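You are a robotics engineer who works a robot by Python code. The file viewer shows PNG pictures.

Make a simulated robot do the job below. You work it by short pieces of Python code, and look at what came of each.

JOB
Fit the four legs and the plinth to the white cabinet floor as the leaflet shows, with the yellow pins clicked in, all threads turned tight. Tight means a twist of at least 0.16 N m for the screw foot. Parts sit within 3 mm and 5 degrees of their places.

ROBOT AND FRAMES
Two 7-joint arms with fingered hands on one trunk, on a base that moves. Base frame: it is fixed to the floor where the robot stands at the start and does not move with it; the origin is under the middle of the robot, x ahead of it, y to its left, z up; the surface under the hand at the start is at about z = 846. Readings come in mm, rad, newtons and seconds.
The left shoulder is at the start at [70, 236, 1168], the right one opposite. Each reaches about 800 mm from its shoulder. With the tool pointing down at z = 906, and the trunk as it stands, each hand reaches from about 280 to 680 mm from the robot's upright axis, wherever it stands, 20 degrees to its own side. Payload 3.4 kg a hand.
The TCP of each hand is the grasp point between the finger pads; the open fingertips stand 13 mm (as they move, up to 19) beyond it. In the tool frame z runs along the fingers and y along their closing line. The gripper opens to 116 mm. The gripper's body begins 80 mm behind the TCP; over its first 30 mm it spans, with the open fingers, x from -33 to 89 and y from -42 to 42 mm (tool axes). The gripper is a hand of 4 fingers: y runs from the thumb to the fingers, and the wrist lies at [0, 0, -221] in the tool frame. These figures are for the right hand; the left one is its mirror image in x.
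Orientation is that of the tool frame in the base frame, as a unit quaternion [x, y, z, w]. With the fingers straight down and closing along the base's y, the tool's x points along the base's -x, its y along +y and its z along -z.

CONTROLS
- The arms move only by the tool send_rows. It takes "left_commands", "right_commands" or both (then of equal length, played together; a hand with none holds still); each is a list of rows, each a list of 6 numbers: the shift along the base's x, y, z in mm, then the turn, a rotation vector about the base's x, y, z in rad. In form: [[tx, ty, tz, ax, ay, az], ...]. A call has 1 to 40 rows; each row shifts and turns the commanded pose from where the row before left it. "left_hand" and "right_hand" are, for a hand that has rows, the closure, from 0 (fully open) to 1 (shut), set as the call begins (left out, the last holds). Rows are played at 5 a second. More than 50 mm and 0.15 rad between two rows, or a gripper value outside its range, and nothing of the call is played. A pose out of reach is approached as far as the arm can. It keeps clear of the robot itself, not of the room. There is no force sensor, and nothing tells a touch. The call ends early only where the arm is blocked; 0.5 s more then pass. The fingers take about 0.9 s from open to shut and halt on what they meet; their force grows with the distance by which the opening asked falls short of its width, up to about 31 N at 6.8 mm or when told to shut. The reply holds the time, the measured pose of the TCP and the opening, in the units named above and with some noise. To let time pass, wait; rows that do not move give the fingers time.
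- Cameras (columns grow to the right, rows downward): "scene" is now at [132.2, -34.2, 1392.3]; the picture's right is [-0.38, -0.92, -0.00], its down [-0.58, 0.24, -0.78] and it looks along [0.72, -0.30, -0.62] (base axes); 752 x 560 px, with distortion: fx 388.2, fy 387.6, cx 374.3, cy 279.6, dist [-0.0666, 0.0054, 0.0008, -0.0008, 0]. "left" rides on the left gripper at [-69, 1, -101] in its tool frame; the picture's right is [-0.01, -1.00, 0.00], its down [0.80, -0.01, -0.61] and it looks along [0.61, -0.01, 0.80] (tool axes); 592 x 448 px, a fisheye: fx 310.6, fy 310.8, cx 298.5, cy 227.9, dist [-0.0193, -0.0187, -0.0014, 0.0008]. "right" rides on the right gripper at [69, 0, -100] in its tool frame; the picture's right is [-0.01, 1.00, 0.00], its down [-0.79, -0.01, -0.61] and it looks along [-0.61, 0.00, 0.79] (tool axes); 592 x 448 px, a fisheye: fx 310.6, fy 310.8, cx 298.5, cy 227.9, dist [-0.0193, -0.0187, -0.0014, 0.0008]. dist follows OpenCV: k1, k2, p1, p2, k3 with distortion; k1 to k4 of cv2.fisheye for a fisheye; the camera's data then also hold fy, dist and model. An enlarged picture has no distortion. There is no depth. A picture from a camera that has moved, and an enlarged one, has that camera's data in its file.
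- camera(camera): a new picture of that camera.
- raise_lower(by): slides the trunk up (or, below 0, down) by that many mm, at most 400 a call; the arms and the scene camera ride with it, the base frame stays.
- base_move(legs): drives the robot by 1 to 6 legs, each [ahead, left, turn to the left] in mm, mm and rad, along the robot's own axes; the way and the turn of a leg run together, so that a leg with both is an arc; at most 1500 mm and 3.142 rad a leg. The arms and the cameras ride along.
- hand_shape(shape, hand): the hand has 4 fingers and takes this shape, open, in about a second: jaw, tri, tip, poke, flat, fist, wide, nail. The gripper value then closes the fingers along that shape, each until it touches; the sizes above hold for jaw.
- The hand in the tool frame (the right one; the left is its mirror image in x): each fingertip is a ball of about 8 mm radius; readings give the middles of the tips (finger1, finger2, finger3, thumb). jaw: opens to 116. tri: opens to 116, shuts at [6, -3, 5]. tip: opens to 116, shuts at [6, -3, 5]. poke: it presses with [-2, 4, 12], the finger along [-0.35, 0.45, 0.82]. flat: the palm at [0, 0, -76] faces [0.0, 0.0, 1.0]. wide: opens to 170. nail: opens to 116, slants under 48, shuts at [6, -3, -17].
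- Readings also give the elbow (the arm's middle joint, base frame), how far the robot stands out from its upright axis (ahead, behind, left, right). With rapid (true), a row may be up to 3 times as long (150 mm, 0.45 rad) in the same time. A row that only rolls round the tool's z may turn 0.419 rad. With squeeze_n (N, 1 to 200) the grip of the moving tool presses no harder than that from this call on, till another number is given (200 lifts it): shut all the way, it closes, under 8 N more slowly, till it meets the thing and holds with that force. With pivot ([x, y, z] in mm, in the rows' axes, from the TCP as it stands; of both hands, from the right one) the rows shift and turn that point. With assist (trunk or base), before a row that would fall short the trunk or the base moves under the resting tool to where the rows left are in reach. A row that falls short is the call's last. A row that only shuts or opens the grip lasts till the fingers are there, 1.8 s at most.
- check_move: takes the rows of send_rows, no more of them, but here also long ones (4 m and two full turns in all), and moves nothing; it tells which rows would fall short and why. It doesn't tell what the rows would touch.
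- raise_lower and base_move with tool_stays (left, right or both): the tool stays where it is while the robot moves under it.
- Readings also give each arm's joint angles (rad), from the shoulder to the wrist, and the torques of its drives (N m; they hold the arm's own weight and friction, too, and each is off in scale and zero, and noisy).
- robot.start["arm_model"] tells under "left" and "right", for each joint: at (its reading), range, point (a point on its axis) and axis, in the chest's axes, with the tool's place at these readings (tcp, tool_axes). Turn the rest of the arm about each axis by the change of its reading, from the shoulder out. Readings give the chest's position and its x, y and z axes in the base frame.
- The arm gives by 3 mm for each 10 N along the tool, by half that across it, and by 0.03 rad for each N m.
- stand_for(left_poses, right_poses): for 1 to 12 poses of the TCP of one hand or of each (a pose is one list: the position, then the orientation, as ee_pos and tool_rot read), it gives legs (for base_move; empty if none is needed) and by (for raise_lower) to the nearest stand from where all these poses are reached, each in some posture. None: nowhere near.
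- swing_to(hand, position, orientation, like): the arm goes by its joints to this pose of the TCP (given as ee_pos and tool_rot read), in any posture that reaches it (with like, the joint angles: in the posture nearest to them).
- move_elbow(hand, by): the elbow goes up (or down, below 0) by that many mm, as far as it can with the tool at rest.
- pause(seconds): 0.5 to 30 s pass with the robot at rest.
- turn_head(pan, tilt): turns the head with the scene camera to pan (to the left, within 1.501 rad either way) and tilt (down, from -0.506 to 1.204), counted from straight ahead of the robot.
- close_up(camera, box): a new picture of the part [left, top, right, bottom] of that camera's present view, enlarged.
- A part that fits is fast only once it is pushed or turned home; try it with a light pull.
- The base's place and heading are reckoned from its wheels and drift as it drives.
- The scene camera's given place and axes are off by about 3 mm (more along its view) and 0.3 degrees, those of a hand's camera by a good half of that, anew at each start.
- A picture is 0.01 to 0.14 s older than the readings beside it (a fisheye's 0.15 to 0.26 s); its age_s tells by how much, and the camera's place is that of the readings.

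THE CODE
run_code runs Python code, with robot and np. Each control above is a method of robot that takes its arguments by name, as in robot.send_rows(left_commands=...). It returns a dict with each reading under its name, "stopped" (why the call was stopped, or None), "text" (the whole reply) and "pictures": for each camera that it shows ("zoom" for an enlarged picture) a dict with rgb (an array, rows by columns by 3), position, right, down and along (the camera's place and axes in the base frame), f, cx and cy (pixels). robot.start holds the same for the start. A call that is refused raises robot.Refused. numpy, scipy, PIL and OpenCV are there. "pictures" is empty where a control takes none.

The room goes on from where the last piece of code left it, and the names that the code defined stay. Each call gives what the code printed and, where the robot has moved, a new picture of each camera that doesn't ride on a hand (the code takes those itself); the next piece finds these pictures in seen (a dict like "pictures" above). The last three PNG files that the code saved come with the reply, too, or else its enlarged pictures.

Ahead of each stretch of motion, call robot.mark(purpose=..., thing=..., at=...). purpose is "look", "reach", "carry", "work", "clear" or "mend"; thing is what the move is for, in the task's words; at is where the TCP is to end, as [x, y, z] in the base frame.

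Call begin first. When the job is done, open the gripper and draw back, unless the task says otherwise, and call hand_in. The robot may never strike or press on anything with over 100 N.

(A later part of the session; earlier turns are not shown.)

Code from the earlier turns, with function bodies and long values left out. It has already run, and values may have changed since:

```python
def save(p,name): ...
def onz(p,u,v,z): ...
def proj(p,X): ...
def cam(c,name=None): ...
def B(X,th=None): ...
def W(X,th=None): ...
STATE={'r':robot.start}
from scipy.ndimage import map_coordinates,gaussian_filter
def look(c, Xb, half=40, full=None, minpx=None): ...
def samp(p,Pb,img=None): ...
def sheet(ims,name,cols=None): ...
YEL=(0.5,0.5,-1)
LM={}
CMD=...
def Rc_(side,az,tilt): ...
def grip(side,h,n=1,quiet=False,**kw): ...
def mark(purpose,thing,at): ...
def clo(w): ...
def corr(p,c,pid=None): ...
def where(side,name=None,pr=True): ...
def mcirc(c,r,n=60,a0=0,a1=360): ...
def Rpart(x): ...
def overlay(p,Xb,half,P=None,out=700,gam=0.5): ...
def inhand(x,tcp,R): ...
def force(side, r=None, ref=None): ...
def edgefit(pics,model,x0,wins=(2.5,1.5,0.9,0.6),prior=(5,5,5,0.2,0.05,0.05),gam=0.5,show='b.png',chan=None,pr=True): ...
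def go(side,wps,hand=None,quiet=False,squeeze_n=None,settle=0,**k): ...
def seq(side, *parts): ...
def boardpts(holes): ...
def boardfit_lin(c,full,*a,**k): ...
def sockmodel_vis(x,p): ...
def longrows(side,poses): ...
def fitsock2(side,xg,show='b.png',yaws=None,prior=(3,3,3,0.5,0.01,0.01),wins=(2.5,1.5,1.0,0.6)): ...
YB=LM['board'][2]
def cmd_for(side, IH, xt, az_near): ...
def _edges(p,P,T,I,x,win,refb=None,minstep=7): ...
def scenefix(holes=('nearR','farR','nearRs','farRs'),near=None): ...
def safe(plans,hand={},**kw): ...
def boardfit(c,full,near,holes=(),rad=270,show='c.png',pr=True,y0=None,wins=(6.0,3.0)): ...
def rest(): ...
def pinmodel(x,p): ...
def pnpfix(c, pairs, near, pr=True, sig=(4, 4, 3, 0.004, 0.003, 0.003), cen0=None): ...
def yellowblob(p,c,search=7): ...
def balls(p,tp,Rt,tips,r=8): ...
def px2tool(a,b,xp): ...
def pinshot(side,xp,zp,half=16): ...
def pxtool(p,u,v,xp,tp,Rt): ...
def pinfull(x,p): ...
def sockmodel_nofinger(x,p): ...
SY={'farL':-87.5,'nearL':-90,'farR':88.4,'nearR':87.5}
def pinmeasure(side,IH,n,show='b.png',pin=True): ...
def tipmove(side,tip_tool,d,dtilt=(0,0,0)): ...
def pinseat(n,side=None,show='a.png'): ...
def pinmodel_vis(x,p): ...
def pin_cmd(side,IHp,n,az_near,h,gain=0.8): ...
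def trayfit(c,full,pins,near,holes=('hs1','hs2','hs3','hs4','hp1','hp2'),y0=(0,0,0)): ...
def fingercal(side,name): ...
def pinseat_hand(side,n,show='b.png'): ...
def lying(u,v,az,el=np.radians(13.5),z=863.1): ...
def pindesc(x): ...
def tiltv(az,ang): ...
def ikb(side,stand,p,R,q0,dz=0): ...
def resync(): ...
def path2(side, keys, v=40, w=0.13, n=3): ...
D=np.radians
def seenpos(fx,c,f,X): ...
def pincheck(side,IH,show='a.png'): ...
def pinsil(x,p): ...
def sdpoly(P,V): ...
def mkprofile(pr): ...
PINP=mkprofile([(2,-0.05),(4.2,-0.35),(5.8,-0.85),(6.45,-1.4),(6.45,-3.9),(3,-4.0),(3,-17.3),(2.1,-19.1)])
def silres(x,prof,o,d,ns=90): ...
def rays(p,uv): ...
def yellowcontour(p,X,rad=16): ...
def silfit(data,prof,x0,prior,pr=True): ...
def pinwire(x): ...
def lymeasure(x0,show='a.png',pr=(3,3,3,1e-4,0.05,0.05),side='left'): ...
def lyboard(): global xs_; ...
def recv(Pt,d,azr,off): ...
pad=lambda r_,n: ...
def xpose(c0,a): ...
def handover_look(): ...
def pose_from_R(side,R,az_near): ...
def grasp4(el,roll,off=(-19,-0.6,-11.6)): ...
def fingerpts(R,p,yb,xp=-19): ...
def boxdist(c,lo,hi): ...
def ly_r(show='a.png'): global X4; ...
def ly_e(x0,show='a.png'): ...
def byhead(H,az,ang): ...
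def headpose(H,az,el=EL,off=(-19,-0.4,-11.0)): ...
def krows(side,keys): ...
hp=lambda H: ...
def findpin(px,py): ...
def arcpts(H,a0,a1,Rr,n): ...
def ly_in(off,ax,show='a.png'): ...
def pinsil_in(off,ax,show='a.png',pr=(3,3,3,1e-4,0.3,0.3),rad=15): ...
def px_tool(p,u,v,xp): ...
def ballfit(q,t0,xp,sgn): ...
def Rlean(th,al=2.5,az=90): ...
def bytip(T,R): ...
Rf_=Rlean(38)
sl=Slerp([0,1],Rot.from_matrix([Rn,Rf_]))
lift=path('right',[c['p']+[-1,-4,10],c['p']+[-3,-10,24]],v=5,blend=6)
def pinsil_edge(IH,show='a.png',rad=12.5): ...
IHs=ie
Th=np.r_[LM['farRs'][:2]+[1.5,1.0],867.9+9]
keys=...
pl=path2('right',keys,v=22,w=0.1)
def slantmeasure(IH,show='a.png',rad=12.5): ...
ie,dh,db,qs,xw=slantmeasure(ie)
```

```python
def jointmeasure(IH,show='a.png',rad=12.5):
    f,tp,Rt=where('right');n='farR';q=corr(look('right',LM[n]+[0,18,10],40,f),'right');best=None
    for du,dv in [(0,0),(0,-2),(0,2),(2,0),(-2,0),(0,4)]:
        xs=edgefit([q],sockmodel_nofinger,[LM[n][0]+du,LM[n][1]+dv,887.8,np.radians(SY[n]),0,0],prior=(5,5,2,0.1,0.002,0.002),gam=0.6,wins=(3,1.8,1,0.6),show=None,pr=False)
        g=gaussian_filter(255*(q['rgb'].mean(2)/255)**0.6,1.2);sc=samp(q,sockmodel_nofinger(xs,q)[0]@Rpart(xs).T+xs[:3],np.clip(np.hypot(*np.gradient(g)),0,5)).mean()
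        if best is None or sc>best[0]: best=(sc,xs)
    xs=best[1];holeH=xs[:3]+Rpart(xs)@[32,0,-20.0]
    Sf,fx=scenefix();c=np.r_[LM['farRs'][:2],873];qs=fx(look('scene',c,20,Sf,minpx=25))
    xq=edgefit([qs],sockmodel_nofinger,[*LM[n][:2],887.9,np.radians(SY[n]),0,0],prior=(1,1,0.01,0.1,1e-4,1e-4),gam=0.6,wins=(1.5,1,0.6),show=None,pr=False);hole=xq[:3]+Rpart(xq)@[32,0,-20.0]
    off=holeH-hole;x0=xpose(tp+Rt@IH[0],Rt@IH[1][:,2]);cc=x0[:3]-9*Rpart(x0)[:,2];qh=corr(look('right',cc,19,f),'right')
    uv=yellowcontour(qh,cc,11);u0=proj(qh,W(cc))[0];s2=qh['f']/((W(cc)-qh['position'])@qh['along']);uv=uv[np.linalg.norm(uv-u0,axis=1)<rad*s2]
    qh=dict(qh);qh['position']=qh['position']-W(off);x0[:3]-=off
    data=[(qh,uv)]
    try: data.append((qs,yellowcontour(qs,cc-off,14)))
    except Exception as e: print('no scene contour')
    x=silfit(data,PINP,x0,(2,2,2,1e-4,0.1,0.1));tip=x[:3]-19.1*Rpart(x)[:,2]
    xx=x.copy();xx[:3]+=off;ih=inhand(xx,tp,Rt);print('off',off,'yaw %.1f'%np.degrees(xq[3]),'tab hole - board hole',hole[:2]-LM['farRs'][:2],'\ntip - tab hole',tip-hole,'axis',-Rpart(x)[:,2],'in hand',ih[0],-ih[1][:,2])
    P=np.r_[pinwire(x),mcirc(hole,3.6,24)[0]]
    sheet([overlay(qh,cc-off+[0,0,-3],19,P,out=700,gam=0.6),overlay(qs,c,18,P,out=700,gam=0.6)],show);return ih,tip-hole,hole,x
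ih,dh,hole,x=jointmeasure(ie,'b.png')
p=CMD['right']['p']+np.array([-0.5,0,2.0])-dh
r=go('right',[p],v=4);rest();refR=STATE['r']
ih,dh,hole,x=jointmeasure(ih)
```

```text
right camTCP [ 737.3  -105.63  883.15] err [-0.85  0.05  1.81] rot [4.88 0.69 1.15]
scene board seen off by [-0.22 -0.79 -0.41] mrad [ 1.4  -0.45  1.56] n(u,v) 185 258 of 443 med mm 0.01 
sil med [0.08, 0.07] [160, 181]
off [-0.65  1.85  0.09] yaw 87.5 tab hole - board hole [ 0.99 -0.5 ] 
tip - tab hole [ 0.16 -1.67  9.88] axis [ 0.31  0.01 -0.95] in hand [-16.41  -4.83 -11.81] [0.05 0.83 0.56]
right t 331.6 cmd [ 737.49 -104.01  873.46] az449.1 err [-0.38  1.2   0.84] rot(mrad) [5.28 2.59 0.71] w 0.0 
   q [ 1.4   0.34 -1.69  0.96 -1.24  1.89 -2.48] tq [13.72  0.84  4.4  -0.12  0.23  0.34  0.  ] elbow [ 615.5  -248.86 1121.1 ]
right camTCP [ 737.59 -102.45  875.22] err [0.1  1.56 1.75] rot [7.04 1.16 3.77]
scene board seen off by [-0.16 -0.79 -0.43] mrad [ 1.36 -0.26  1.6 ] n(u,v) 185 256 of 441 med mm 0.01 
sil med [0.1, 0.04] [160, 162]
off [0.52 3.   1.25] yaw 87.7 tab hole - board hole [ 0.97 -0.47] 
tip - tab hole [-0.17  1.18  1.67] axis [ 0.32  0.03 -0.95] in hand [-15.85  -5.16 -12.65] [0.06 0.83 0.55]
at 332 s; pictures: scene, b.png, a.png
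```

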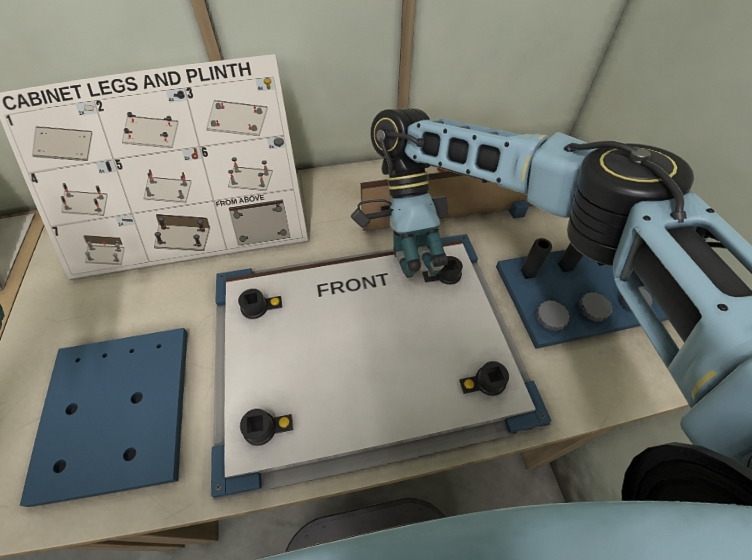

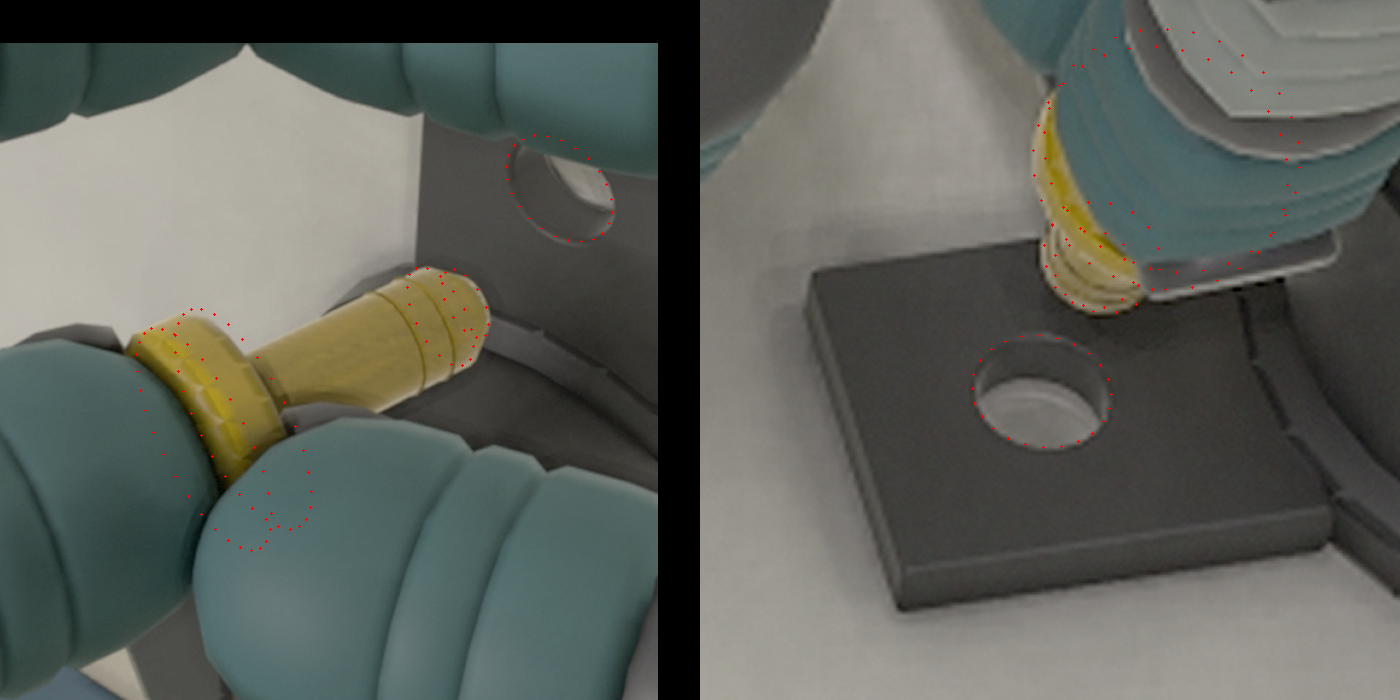

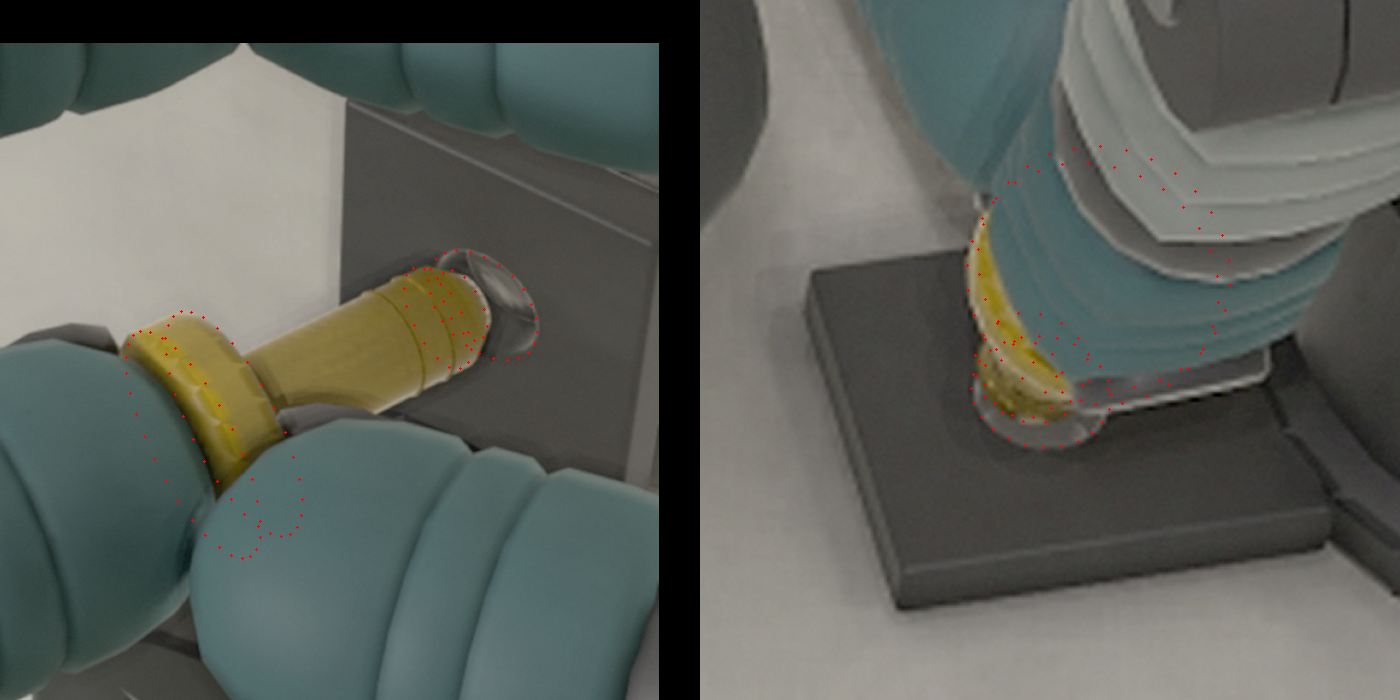

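```python
p0=CMD['right']['p'];mark('work','yellow pin',p0+[0,-1,-8])
r=safe({'right':seq('right',([p0+[-0.3,-1.0,-0.8]],dict(v=2,settle=1)),([p0+[0.1,-1.0,-4.6]],dict(v=1.5)))});rest();print('F',force('right',None,refR),STATE['r']['right_fingertips'])
ih,dh,hole,x=jointmeasure(ih)
```

```text
right t 333.5 cmd [ 737.59 -105.01  868.86] az449.1 err [-1.24  0.53  2.64] rot(mrad) [-1.81 -3.    2.32] w 0.0 
   q [ 1.4   0.34 -1.7   0.95 -1.24  1.89 -2.49] tq [13.29  0.13  3.34 -0.93 -0.21 -0.12  0.08] elbow [ 617.2  -245.25 1120.  ]
F [0.39 1.06 4.31] [[19.1, 5.5, -18.5], [-19.0, 4.9, -22.0], [-18.4, -10.4, -15.9], [18.8, -6.3, -19.1]]
right camTCP [ 737.55 -104.05  870.43] err [-0.03  0.96  1.57] rot [ 0.38 -6.54  3.1 ]
scene board seen off by [-0.19 -0.78 -0.3 ] mrad [ 1.38 -0.36  1.57] n(u,v) 187 257 of 444 med mm 0.01 
sil med [0.11, 0.08] [158, 148]
off [ 0.72  2.33 -1.05] yaw 88.8 tab hole - board hole [ 0.33 -0.52] 
tip - tab hole [ 0.52  0.21 -0.33] axis [ 0.34  0.02 -0.94] in hand [-15.77  -5.36 -12.71] [0.05 0.84 0.53]
at 334 s; pictures: scene, a.png
```

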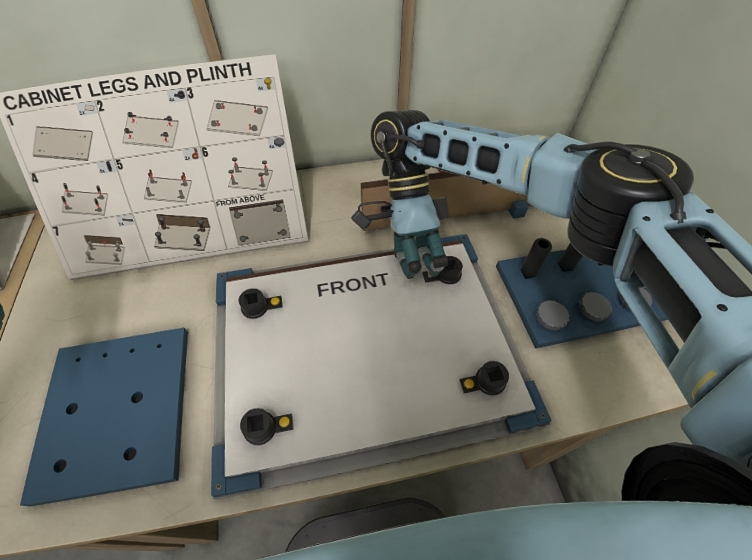

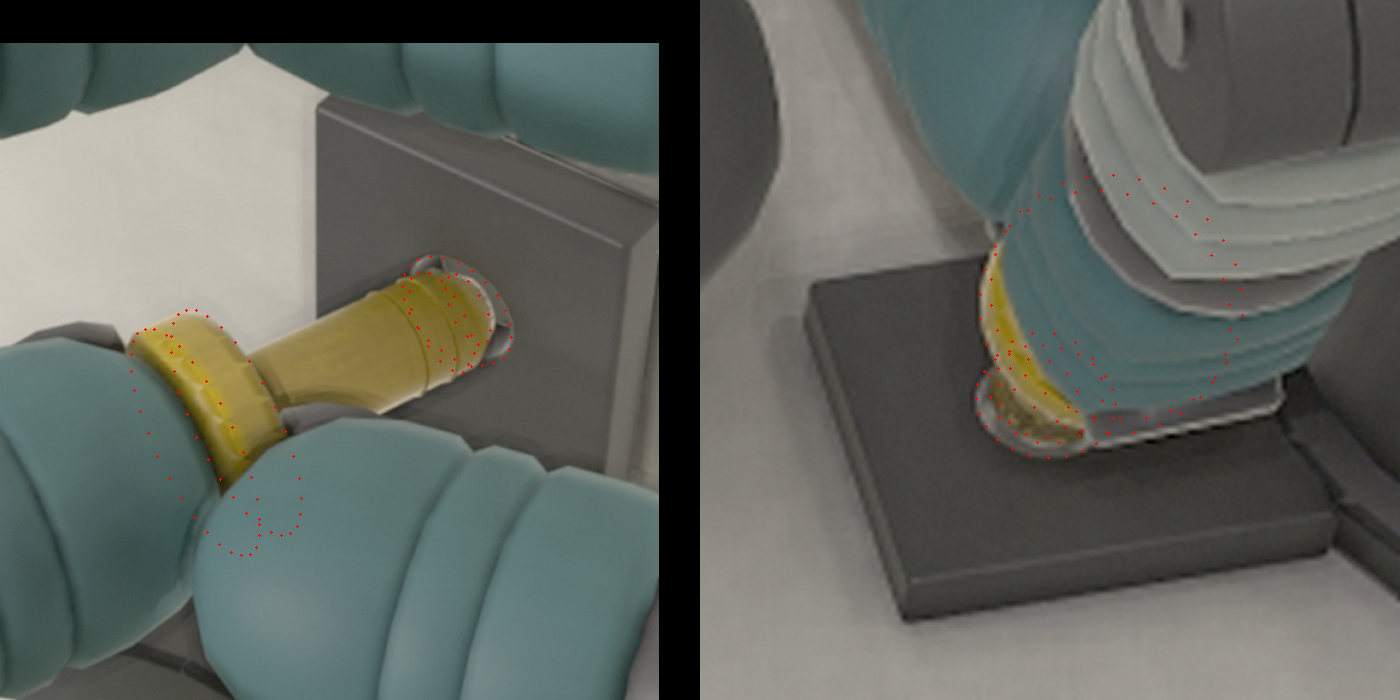

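```python
TIPs=ih[0]-19.1*ih[1][:,2];c=CMD['right'];Tc=c['p']+Rc_('right',c['az'],c['tilt'])@TIPs
k=bytip(Tc+[0.3,0,-0.8],Rlean(34.5))
r=safe({'right':path2('right',[k],v=1.5,w=0.02)});rest();print('F',force('right',None,refR),STATE['r']['right_fingertips'])
ih,dh,hole,x=jointmeasure(ih)
```

```text
right t 335.7 cmd [ 737.62 -105.03  867.44] az449.2 err [-1.03  0.74  0.16] rot(mrad) [ 1.81 -3.41 -1.25] w 0.0 
   q [ 1.41  0.39 -1.69  1.06 -1.27  1.83 -2.44] tq [13.08  0.    4.54 -0.48  0.21  0.34 -0.05] elbow [ 609.66 -262.55 1126.1 ]
F [-0.02 -0.3   1.67] [[19.1, 5.5, -18.5], [-19.0, 4.9, -22.0], [-18.4, -10.4, -15.9], [18.8, -6.3, -19.1]]
right camTCP [ 736.82 -103.01  868.59] err [-0.81  2.03  1.14] rot [ 1.75 -3.7   0.82]
scene board seen off by [-0.23 -0.82 -0.35] mrad [ 1.23 -0.51  1.67] n(u,v) 185 257 of 442 med mm 0.01 
sil med [0.13, 0.17] [159, 132]
off [-1.86  3.62  0.64] yaw 87.7 tab hole - board hole [ 0.98 -0.61] 
tip - tab hole [ 0.54 -0.17 -3.71] axis [ 0.34  0.02 -0.94] in hand [-16.02  -5.56 -12.64] [0.06 0.81 0.59]
at 336 s; pictures: scene, a.png
```

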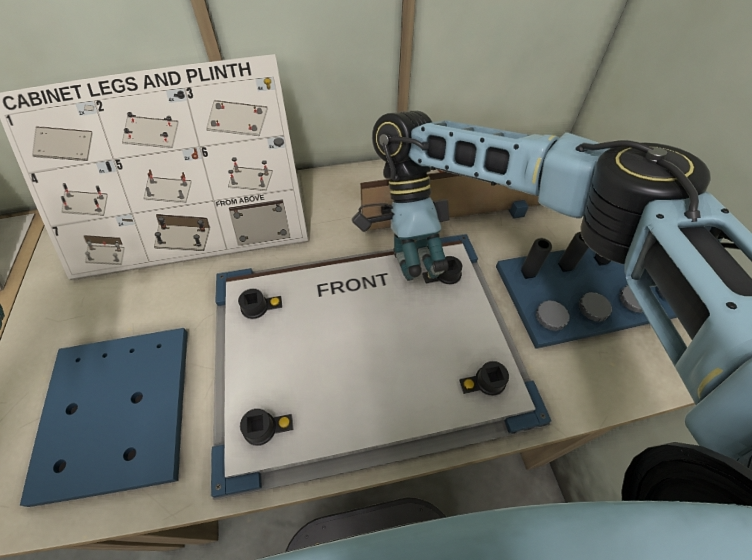

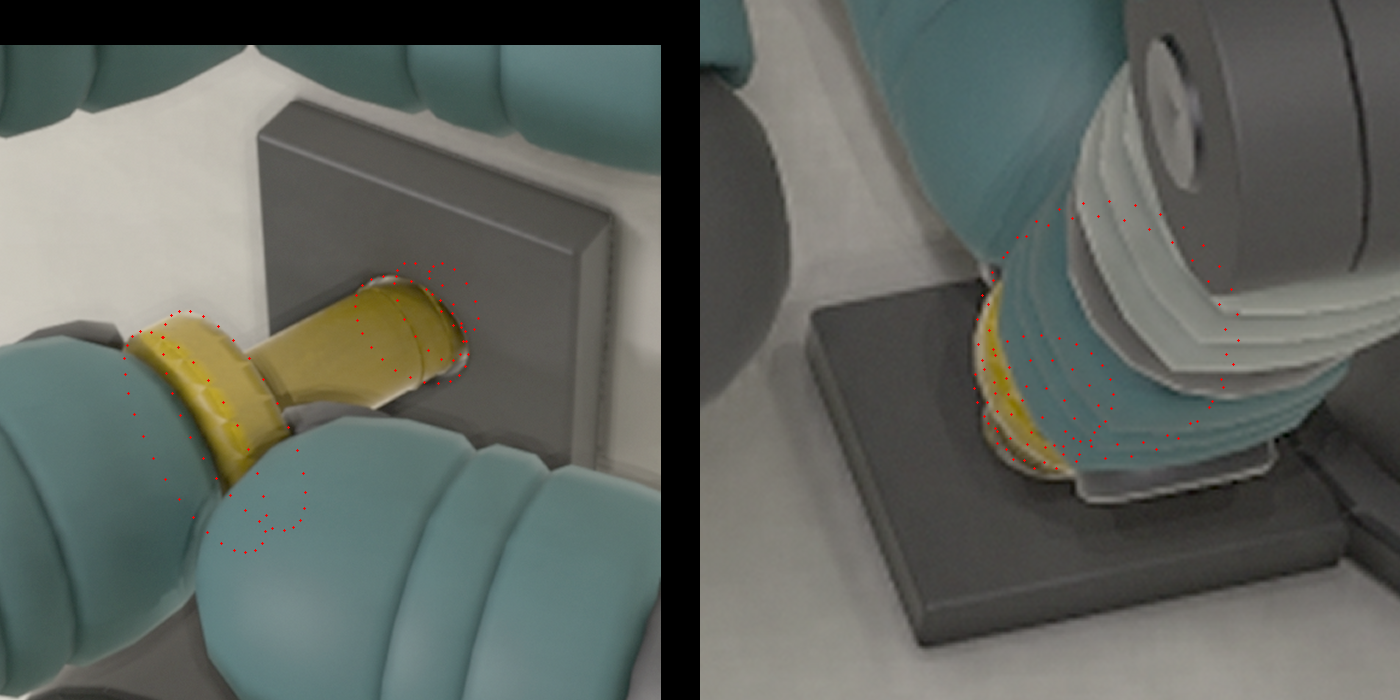

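```python
c=CMD['right'];Tc=c['p']+Rc_('right',c['az'],c['tilt'])@TIPs
k=bytip(Tc+[0.8,0,-1.2],Rlean(33.3))
r=safe({'right':path2('right',[k],v=1.5,w=0.02,n=2)});rest();print('F',force('right',None,refR),STATE['r']['right_fingertips'])
def shots(name='a.png'):
    f,tp,Rt=where('right');c=np.r_[LM['farRs'][:2],875];qh=corr(look('right',c+[-2,3,2],22,f),'right');Sf=cam('scene');qs=corr(look('scene',c,20,Sf,minpx=25),'scene')
    sheet([overlay(qh,c+[-2,3,2],21,None,out=700,gam=0.6),overlay(qs,c,18,None,out=700,gam=0.6)],name)
shots('b.png')
r=grip('right',1.0,3,squeeze_n=2,quiet=True);rest();print('F',force('right',None,refR),STATE['r']['right_fingertips'])
shots()
```

```text
right t 336.8 cmd [ 738.34 -105.04  866.02] az449.3 err [-1.58  0.5   2.38] rot(mrad) [-4.29  0.02  0.03] w 0.0 
   q [ 1.41  0.4  -1.7   1.08 -1.28  1.81 -2.43] tq [13.66  0.94  4.12 -0.5  -0.24 -0.34 -0.05] elbow [ 611.26 -261.01 1123.5 ]
F [-2.31 -0.47  3.66] [[19.1, 5.5, -18.5], [-18.9, 3.5, -22.4], [-18.4, -10.4, -15.9], [18.8, -6.3, -19.1]]
right camTCP [ 737.54 -103.86  867.5 ] err [-0.81  1.18  1.48] rot [-5.11 -2.33 -1.95]
F [ 0.98 -0.16  3.42] [[18.3, 7.5, -17.8], [-19.1, 6.2, -21.2], [-18.8, -11.4, -15.6], [18.8, -6.8, -16.8]]
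right camTCP [ 737.95 -104.38  867.32] err [-0.39  0.66  1.3 ] rot [-4.81 -3.65 -0.57]
at 339 s; pictures: scene, b.png, a.png
```

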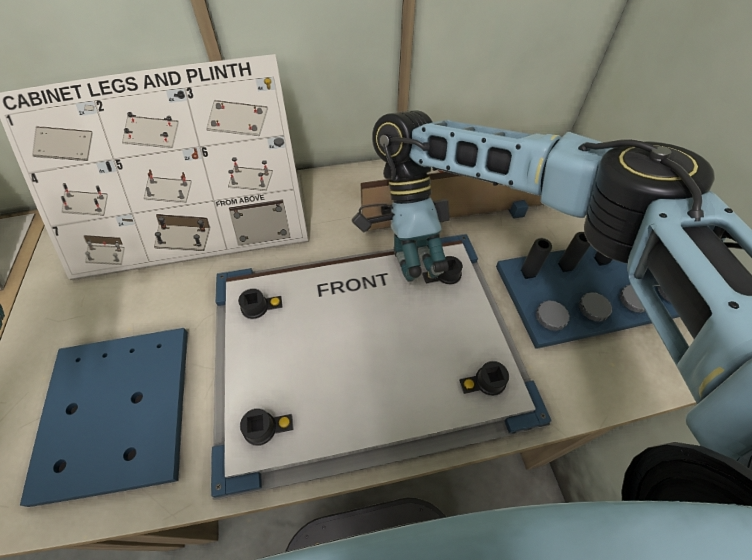

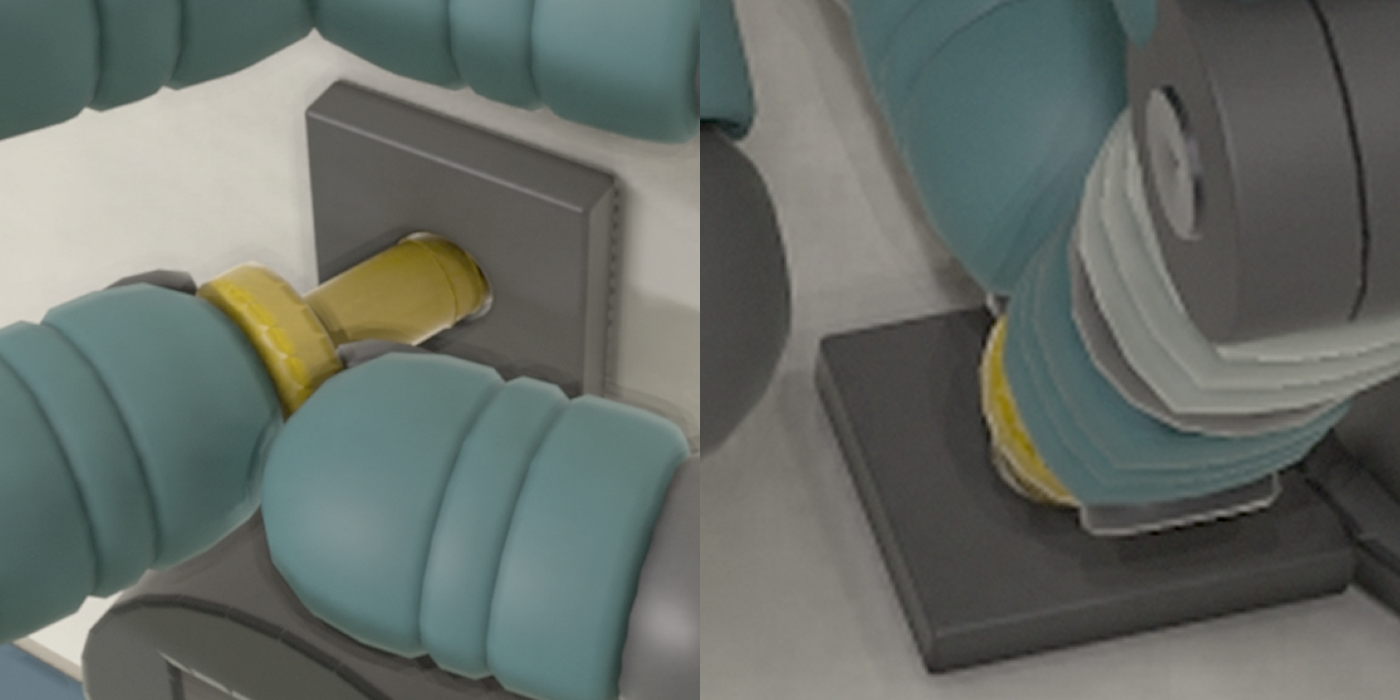

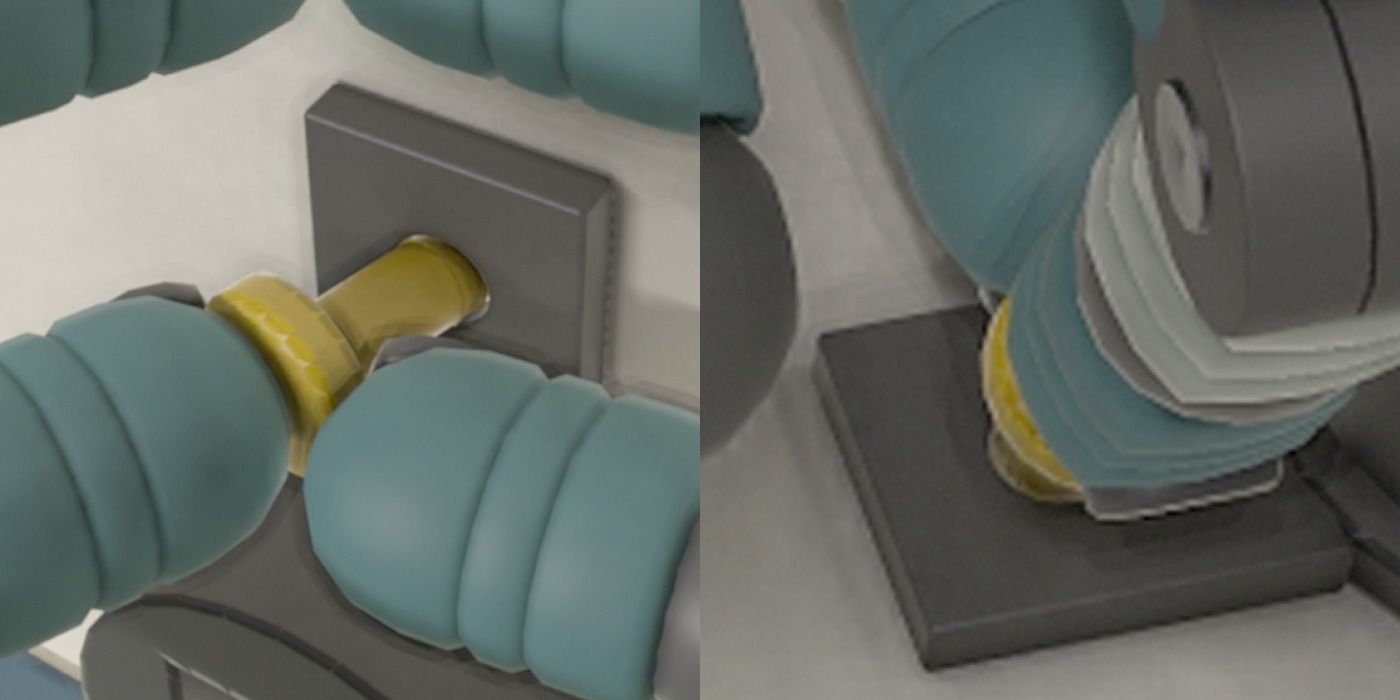

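```python
c=CMD['right'];HEADs=np.array([-16,-4,-11.]);Hc=c['p']+Rc_('right',c['az'],c['tilt'])@HEADs
R_=Rlean(30.5);az_,tl_=pose_from_R('right',R_,D(450))
r=safe({'right':path2('right',[(Hc+[1.5,0,0.3]-R_@HEADs,az_,tl_)],v=1.5,w=0.025,n=3)},{'right':clo(9)});rest();print('F',force('right',None,refR),STATE['r']['right_fingertips'])
shots()
```

```text
right t 340.2 cmd [ 740.4  -105.05  866.21] az449.3 err [-1.74 -0.21  0.49] rot(mrad) [-2.33  1.07  0.08] w 9.0 
   q [ 1.42  0.44 -1.69  1.16 -1.3   1.77 -2.4 ] tq [14.35  0.92  4.86  0.    0.12  0.25  0.05] elbow [ 610.35 -274.32 1130.7 ]
F [-0.32 -0.67  0.13] [[19.0, 12.8, -16.9], [-19.0, 12.8, -17.2], [-19.9, -13.4, -16.9], [18.9, -12.2, -16.9]]
right camTCP [ 738.26 -104.13  868.5 ] err [-2.14  0.92  2.29] rot [-4.57  0.28 -1.48]
at 341 s; pictures: scene, a.png
```

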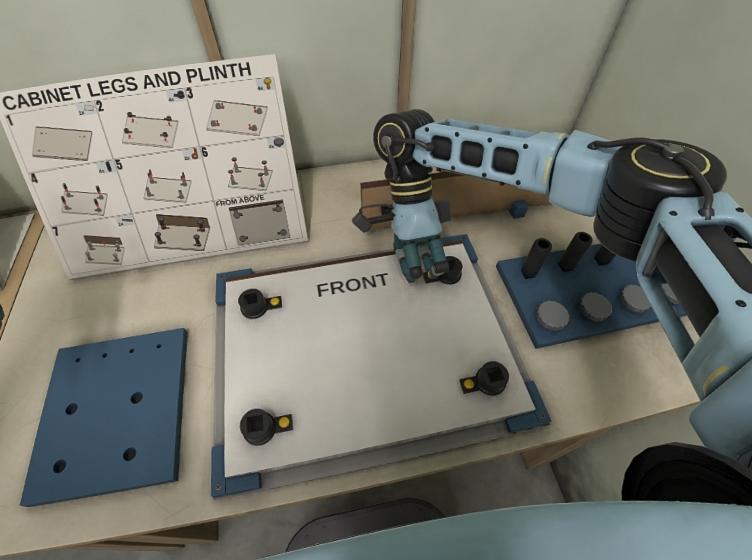

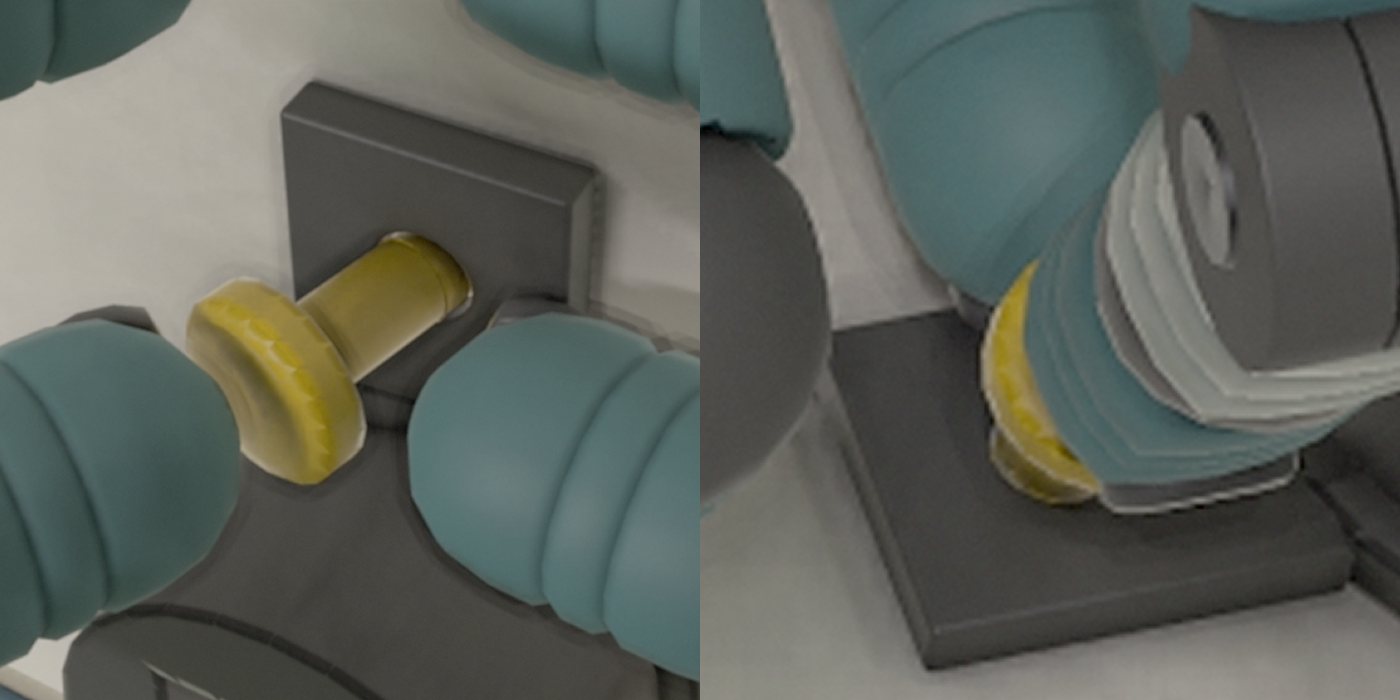

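```python
def tabfit(qs,y0=(88,90,92,94)):
    best=None
    for y in y0:
        xq=edgefit([qs],sockmodel_nofinger,[*LM['farR'][:2],887.9,np.radians(y),0,0],prior=(1,1,0.01,0.1,1e-4,1e-4),gam=0.6,wins=(1.2,0.8,0.5),show=None,pr=False)
        g=gaussian_filter(255*(qs['rgb'].mean(2)/255)**0.6,1.2);sc=samp(qs,sockmodel_nofinger(xq,qs)[0]@Rpart(xq).T+xq[:3],np.clip(np.hypot(*np.gradient(g)),0,5)).mean()
        if best is None or sc>best[0]: best=(sc,xq)
    return best[1]
def standing(lean0=15,d0=4.0,show='a.png'):
    f,tp,Rt=where('right');n='farR';Sf,fx=scenefix();c=np.r_[LM['farRs'][:2],873];qs=fx(look('scene',c,22,Sf,minpx=25));xq=tabfit(qs);hole=xq[:3]+Rpart(xq)@[32,0,-20.0];SY[n]=np.degrees(xq[3])
    q=corr(look('right',LM[n]+[0,18,10],40,f),'right');best=None
    for du,dv in [(0,0),(0,2),(2,2),(-2,2),(0,4)]:
        xs=edgefit([q],sockmodel_nofinger,[xq[0]+du,xq[1]+dv,887.8,xq[3],0,0],prior=(5,5,2,0.01,0.002,0.002),gam=0.6,wins=(2.5,1.5,1,0.6),show=None,pr=False)
        g=gaussian_filter(255*(q['rgb'].mean(2)/255)**0.6,1.2);sc=samp(q,sockmodel_nofinger(xs,q)[0]@Rpart(xs).T+xs[:3],np.clip(np.hypot(*np.gradient(g)),0,5)).mean()
        if best is None or sc>best[0]: best=(sc,xs)
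    xs=best[1];off=xs[:3]+Rpart(xs)@[32,0,-20.0]-hole
    a=np.array([-np.sin(D(lean0)),0,np.cos(D(lean0))]);x0=xpose(hole+(19.1-d0)*a,a);cc=x0[:3]-6*a;qh=dict(corr(look('right',cc+off,19,f),'right'));qh['position']=qh['position']-W(off)
    def cont(p):
        uv=yellowcontour(p,cc,13);Xh=np.array([B(onz(p,*w,hole[2])) for w in uv]);return uv[np.linalg.norm(Xh[:,:2]-hole[:2],axis=1)>4.3] if p is qh else uv
    data=[(qh,cont(qh))]
    try: data.append((qs,cont(qs)))
    except Exception: pass
    x=silfit(data,PINP,x0,(3,3,3,1e-4,0.2,0.2));tip=x[:3]-19.1*Rpart(x)[:,2];xx=x.copy();xx[:3]+=off;ih=inhand(xx,tp,Rt)
    print('off',off,'yaw %.1f'%SY[n],'tab hole - board hole',hole[:2]-LM['farRs'][:2],'\ntop',x[:3],'tip - board hole',tip-np.r_[LM['farRs'][:2],863.85],'axis',-Rpart(x)[:,2],'in tool',ih[0],-ih[1][:,2])
    P=np.r_[pinwire(x),mcirc(hole,3.6,24)[0],sockmodel_nofinger(xq,qs)[0]@Rpart(xq).T+xq[:3]]
    sheet([overlay(qh,cc,19,P,out=700,gam=0.6),overlay(qs,c,20,P,out=700,gam=0.6)],show);return x,ih,hole,Rt
x,ih,hole,Rt=standing()
```

```text
right camTCP [ 738.27 -104.14  868.48] err [-2.13  0.91  2.27] rot [-4.58  0.28 -1.47]
scene board seen off by [-0.12 -0.85 -0.32] mrad [ 1.4  -0.45  1.59] n(u,v) 181 255 of 436 med mm 0.01 
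sil med [0.1, 0.07] [143, 152]
off [-0.5   3.07  1.17] yaw 91.0 tab hole - board hole [-0.89 -0.42] 
top [ 740.67 -121.69  882.26] tip - board hole [ 0.83 -0.61  0.37] axis [ 0.33  0.01 -0.94] in tool [-15.18  -5.57 -13.24] [0.05 0.76 0.65]
at 341 s; pictures: a.png
```

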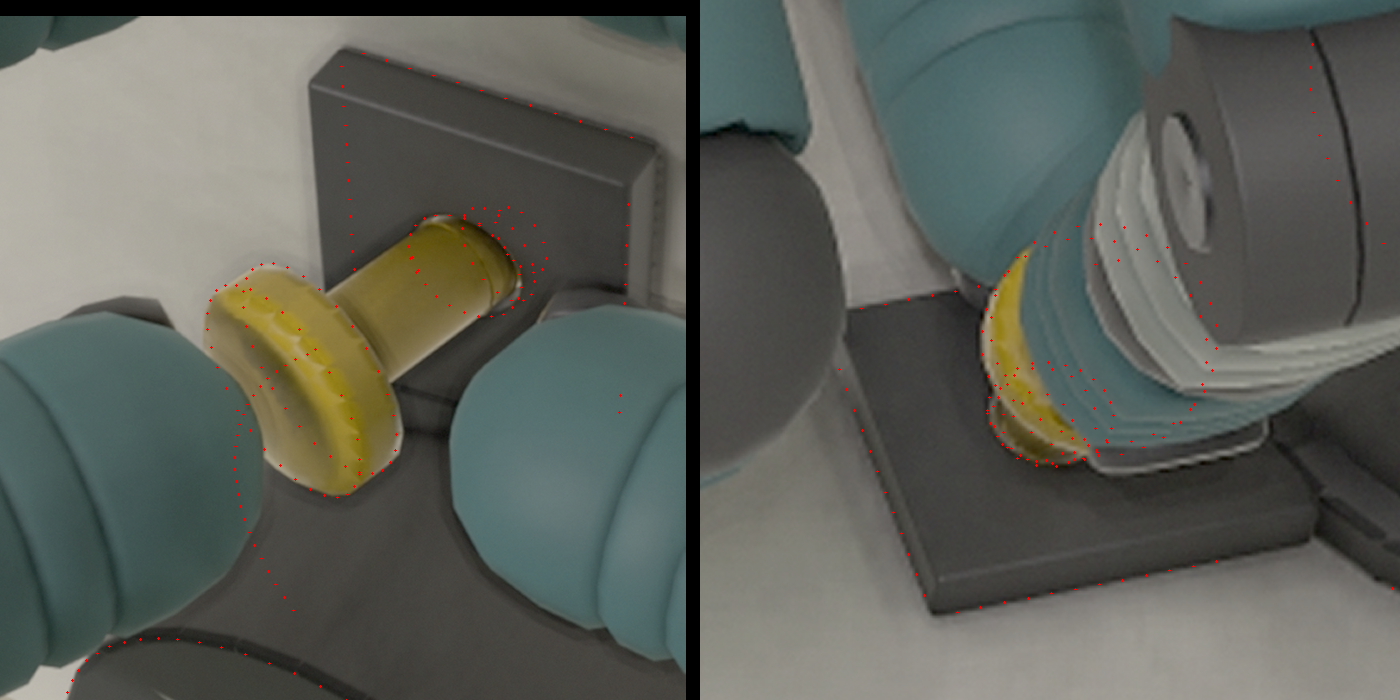

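```python
c=CMD['right'];Rn=Rc_('right',c['az'],c['tilt']);HEADs=ih[0].copy();Hc=c['p']+Rn@HEADs;print(Hc)
def byR(H,R,off): 
    az_,tl_=pose_from_R('right',R,D(450));return np.array(H,float)-R@np.array(off,float),az_,tl_
keys=[byR(Hc,Rlean(24,2),[-15.5,-4.5,-12]),byR(Hc,Rlean(12,1),[-15.8,-3.8,-10.5]),byR(Hc,Rlean(0,0),[-16,-3.3,-10.5])]
r=safe({'right':path2('right',keys,v=4,w=0.07)},{'right':clo(19)},squeeze_n=10);rest();refR=STATE['r']
x,ih,hole,Rt=standing(19,3.7)
```

```text
[ 742.32 -119.59  881.09]
right t 343.0 cmd [ 745.62 -103.59  870.59] az450.0 err [-0.55 -0.94  1.11] rot(mrad) [-4.47  0.03 -2.55] w 18.3 
   q [ 1.52  0.75 -1.74  1.8  -1.66  1.38 -2.08] tq [11.96  0.93  5.8   0.21 -0.07 -0.08  0.02] elbow [ 569.6  -350.87 1151.3 ]
right camTCP [ 747.04 -103.9   871.96] err [ 1.42 -0.31  1.37] rot [-3.38  0.4  -2.57]
scene board seen off by [-0.16 -0.82 -0.41] mrad [ 1.23 -0.35  1.51] n(u,v) 175 250 of 425 med mm 0.01 
sil med [0.09, 0.16] [162, 161]
off [2.14 3.47 0.61] yaw 91.3 tab hole - board hole [-0.92 -0.67] 
top [ 740.69 -121.69  883.38] tip - board hole [ 0.11 -0.57  1.25] axis [ 0.29  0.01 -0.96] in tool [-14.37  -4.17 -11.99] [0.01 0.29 0.96]
at 343 s; pictures: scene, a.png
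```

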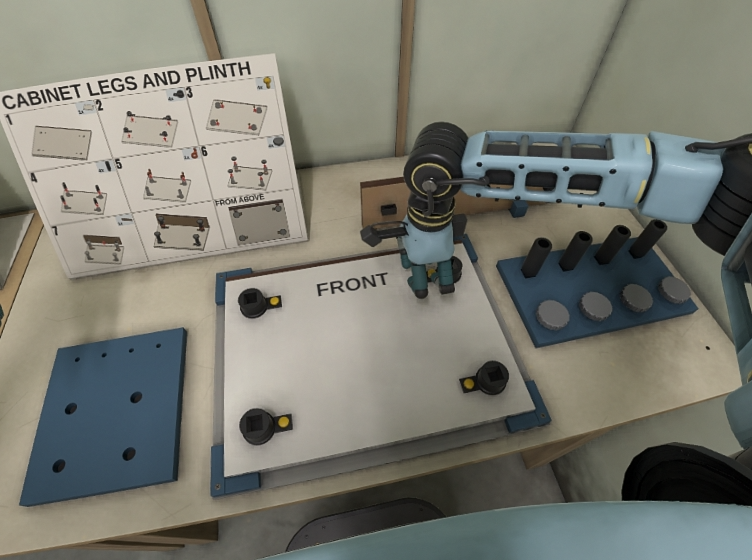

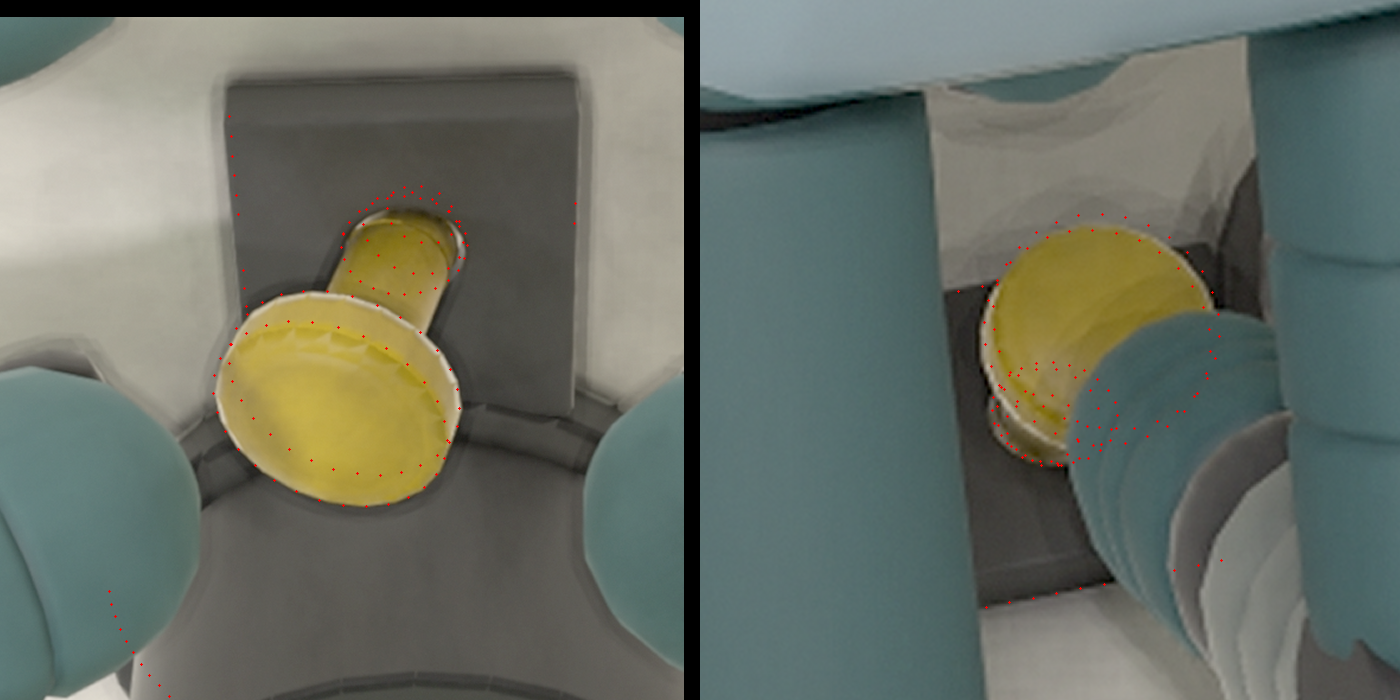

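```python
p=CMD['right']['p']+[1.8,1.4,0]
r=go('right',[p],v=2,quiet=True)
r=grip('right',clo(4.0),5,squeeze_n=3,quiet=True);rest();print('F',force('right',None,refR),STATE['r']['right_fingertips'])
shots()
```

```text
F [-1.42 -0.08  2.56] [[18.3, 10.5, -16.6], [-18.4, 10.6, -17.0], [-19.2, -10.2, -17.5], [18.4, -9.7, -16.7]]
right camTCP [ 746.38 -100.46  873.15] err [-1.04  1.73  2.56] rot [-4.9  -0.35 -3.5 ]
at 346 s; pictures: scene, a.png
```

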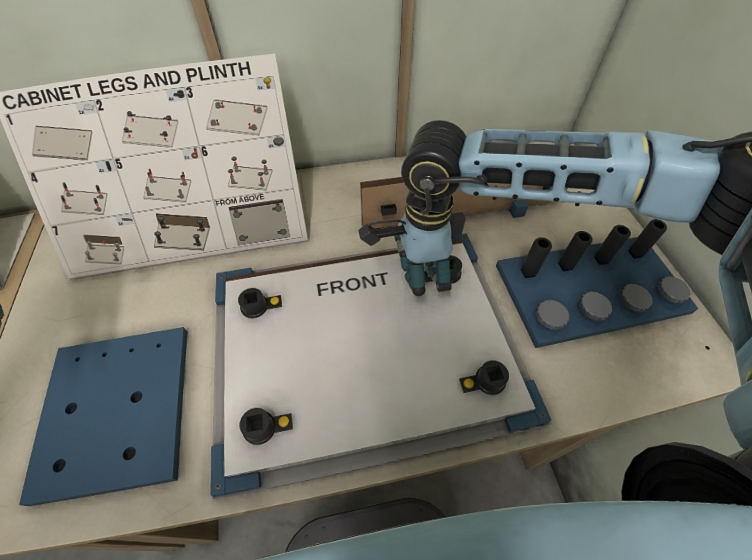

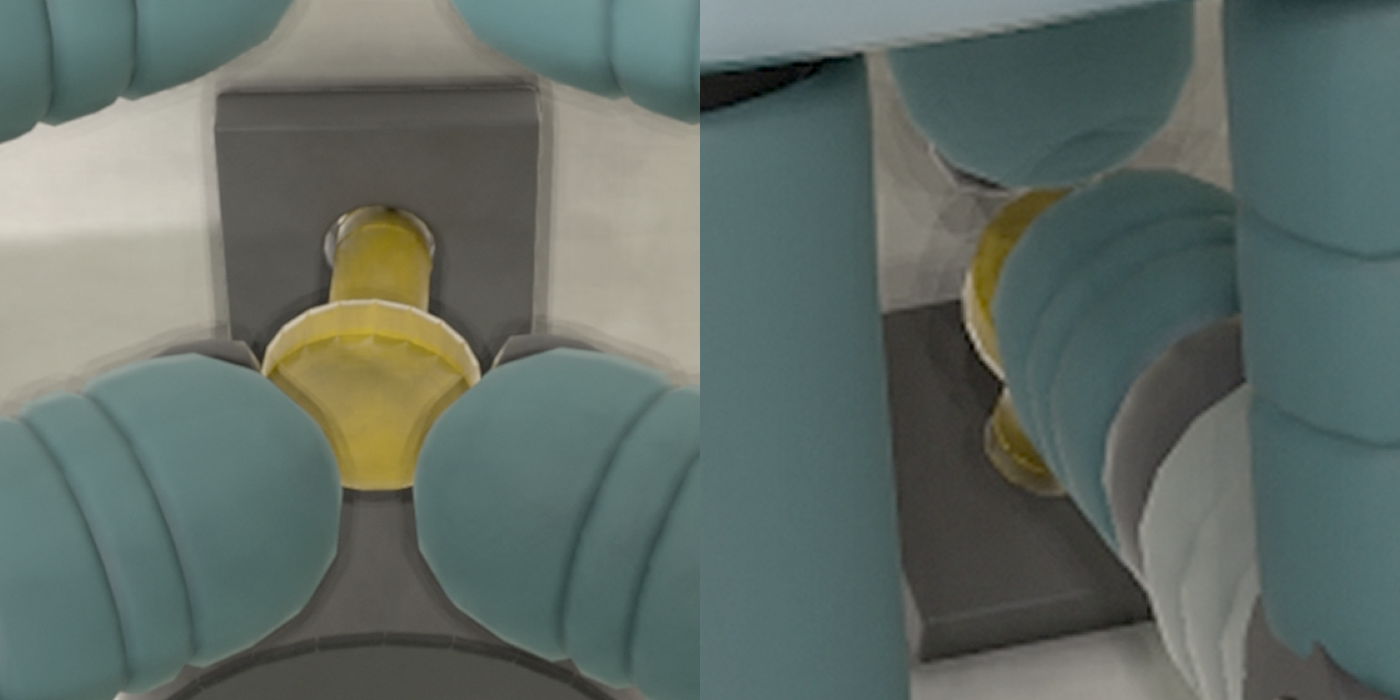

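```python
x,ih,hole,Rt=standing(2,3.8)
```

```text
right camTCP [ 746.37 -100.48  873.15] err [-1.05  1.71  2.55] rot [-4.91 -0.34 -3.48]
scene board seen off by [-0.18 -0.82 -0.38] mrad [ 1.35 -0.08  1.73] n(u,v) 177 254 of 431 med mm 0.01 
sil med [0.08, 0.08] [78, 124]
off [0.13 4.21 0.23] yaw 90.6 tab hole - board hole [-0.34 -0.6 ] 
top [ 744.82 -121.68  884.34] tip - board hole [0.4  0.09 1.48] axis [ 0.09  0.04 -1.  ] in tool [-17.06  -1.35 -11.34] [0.05 0.09 1.  ]
at 346 s; pictures: a.png
```

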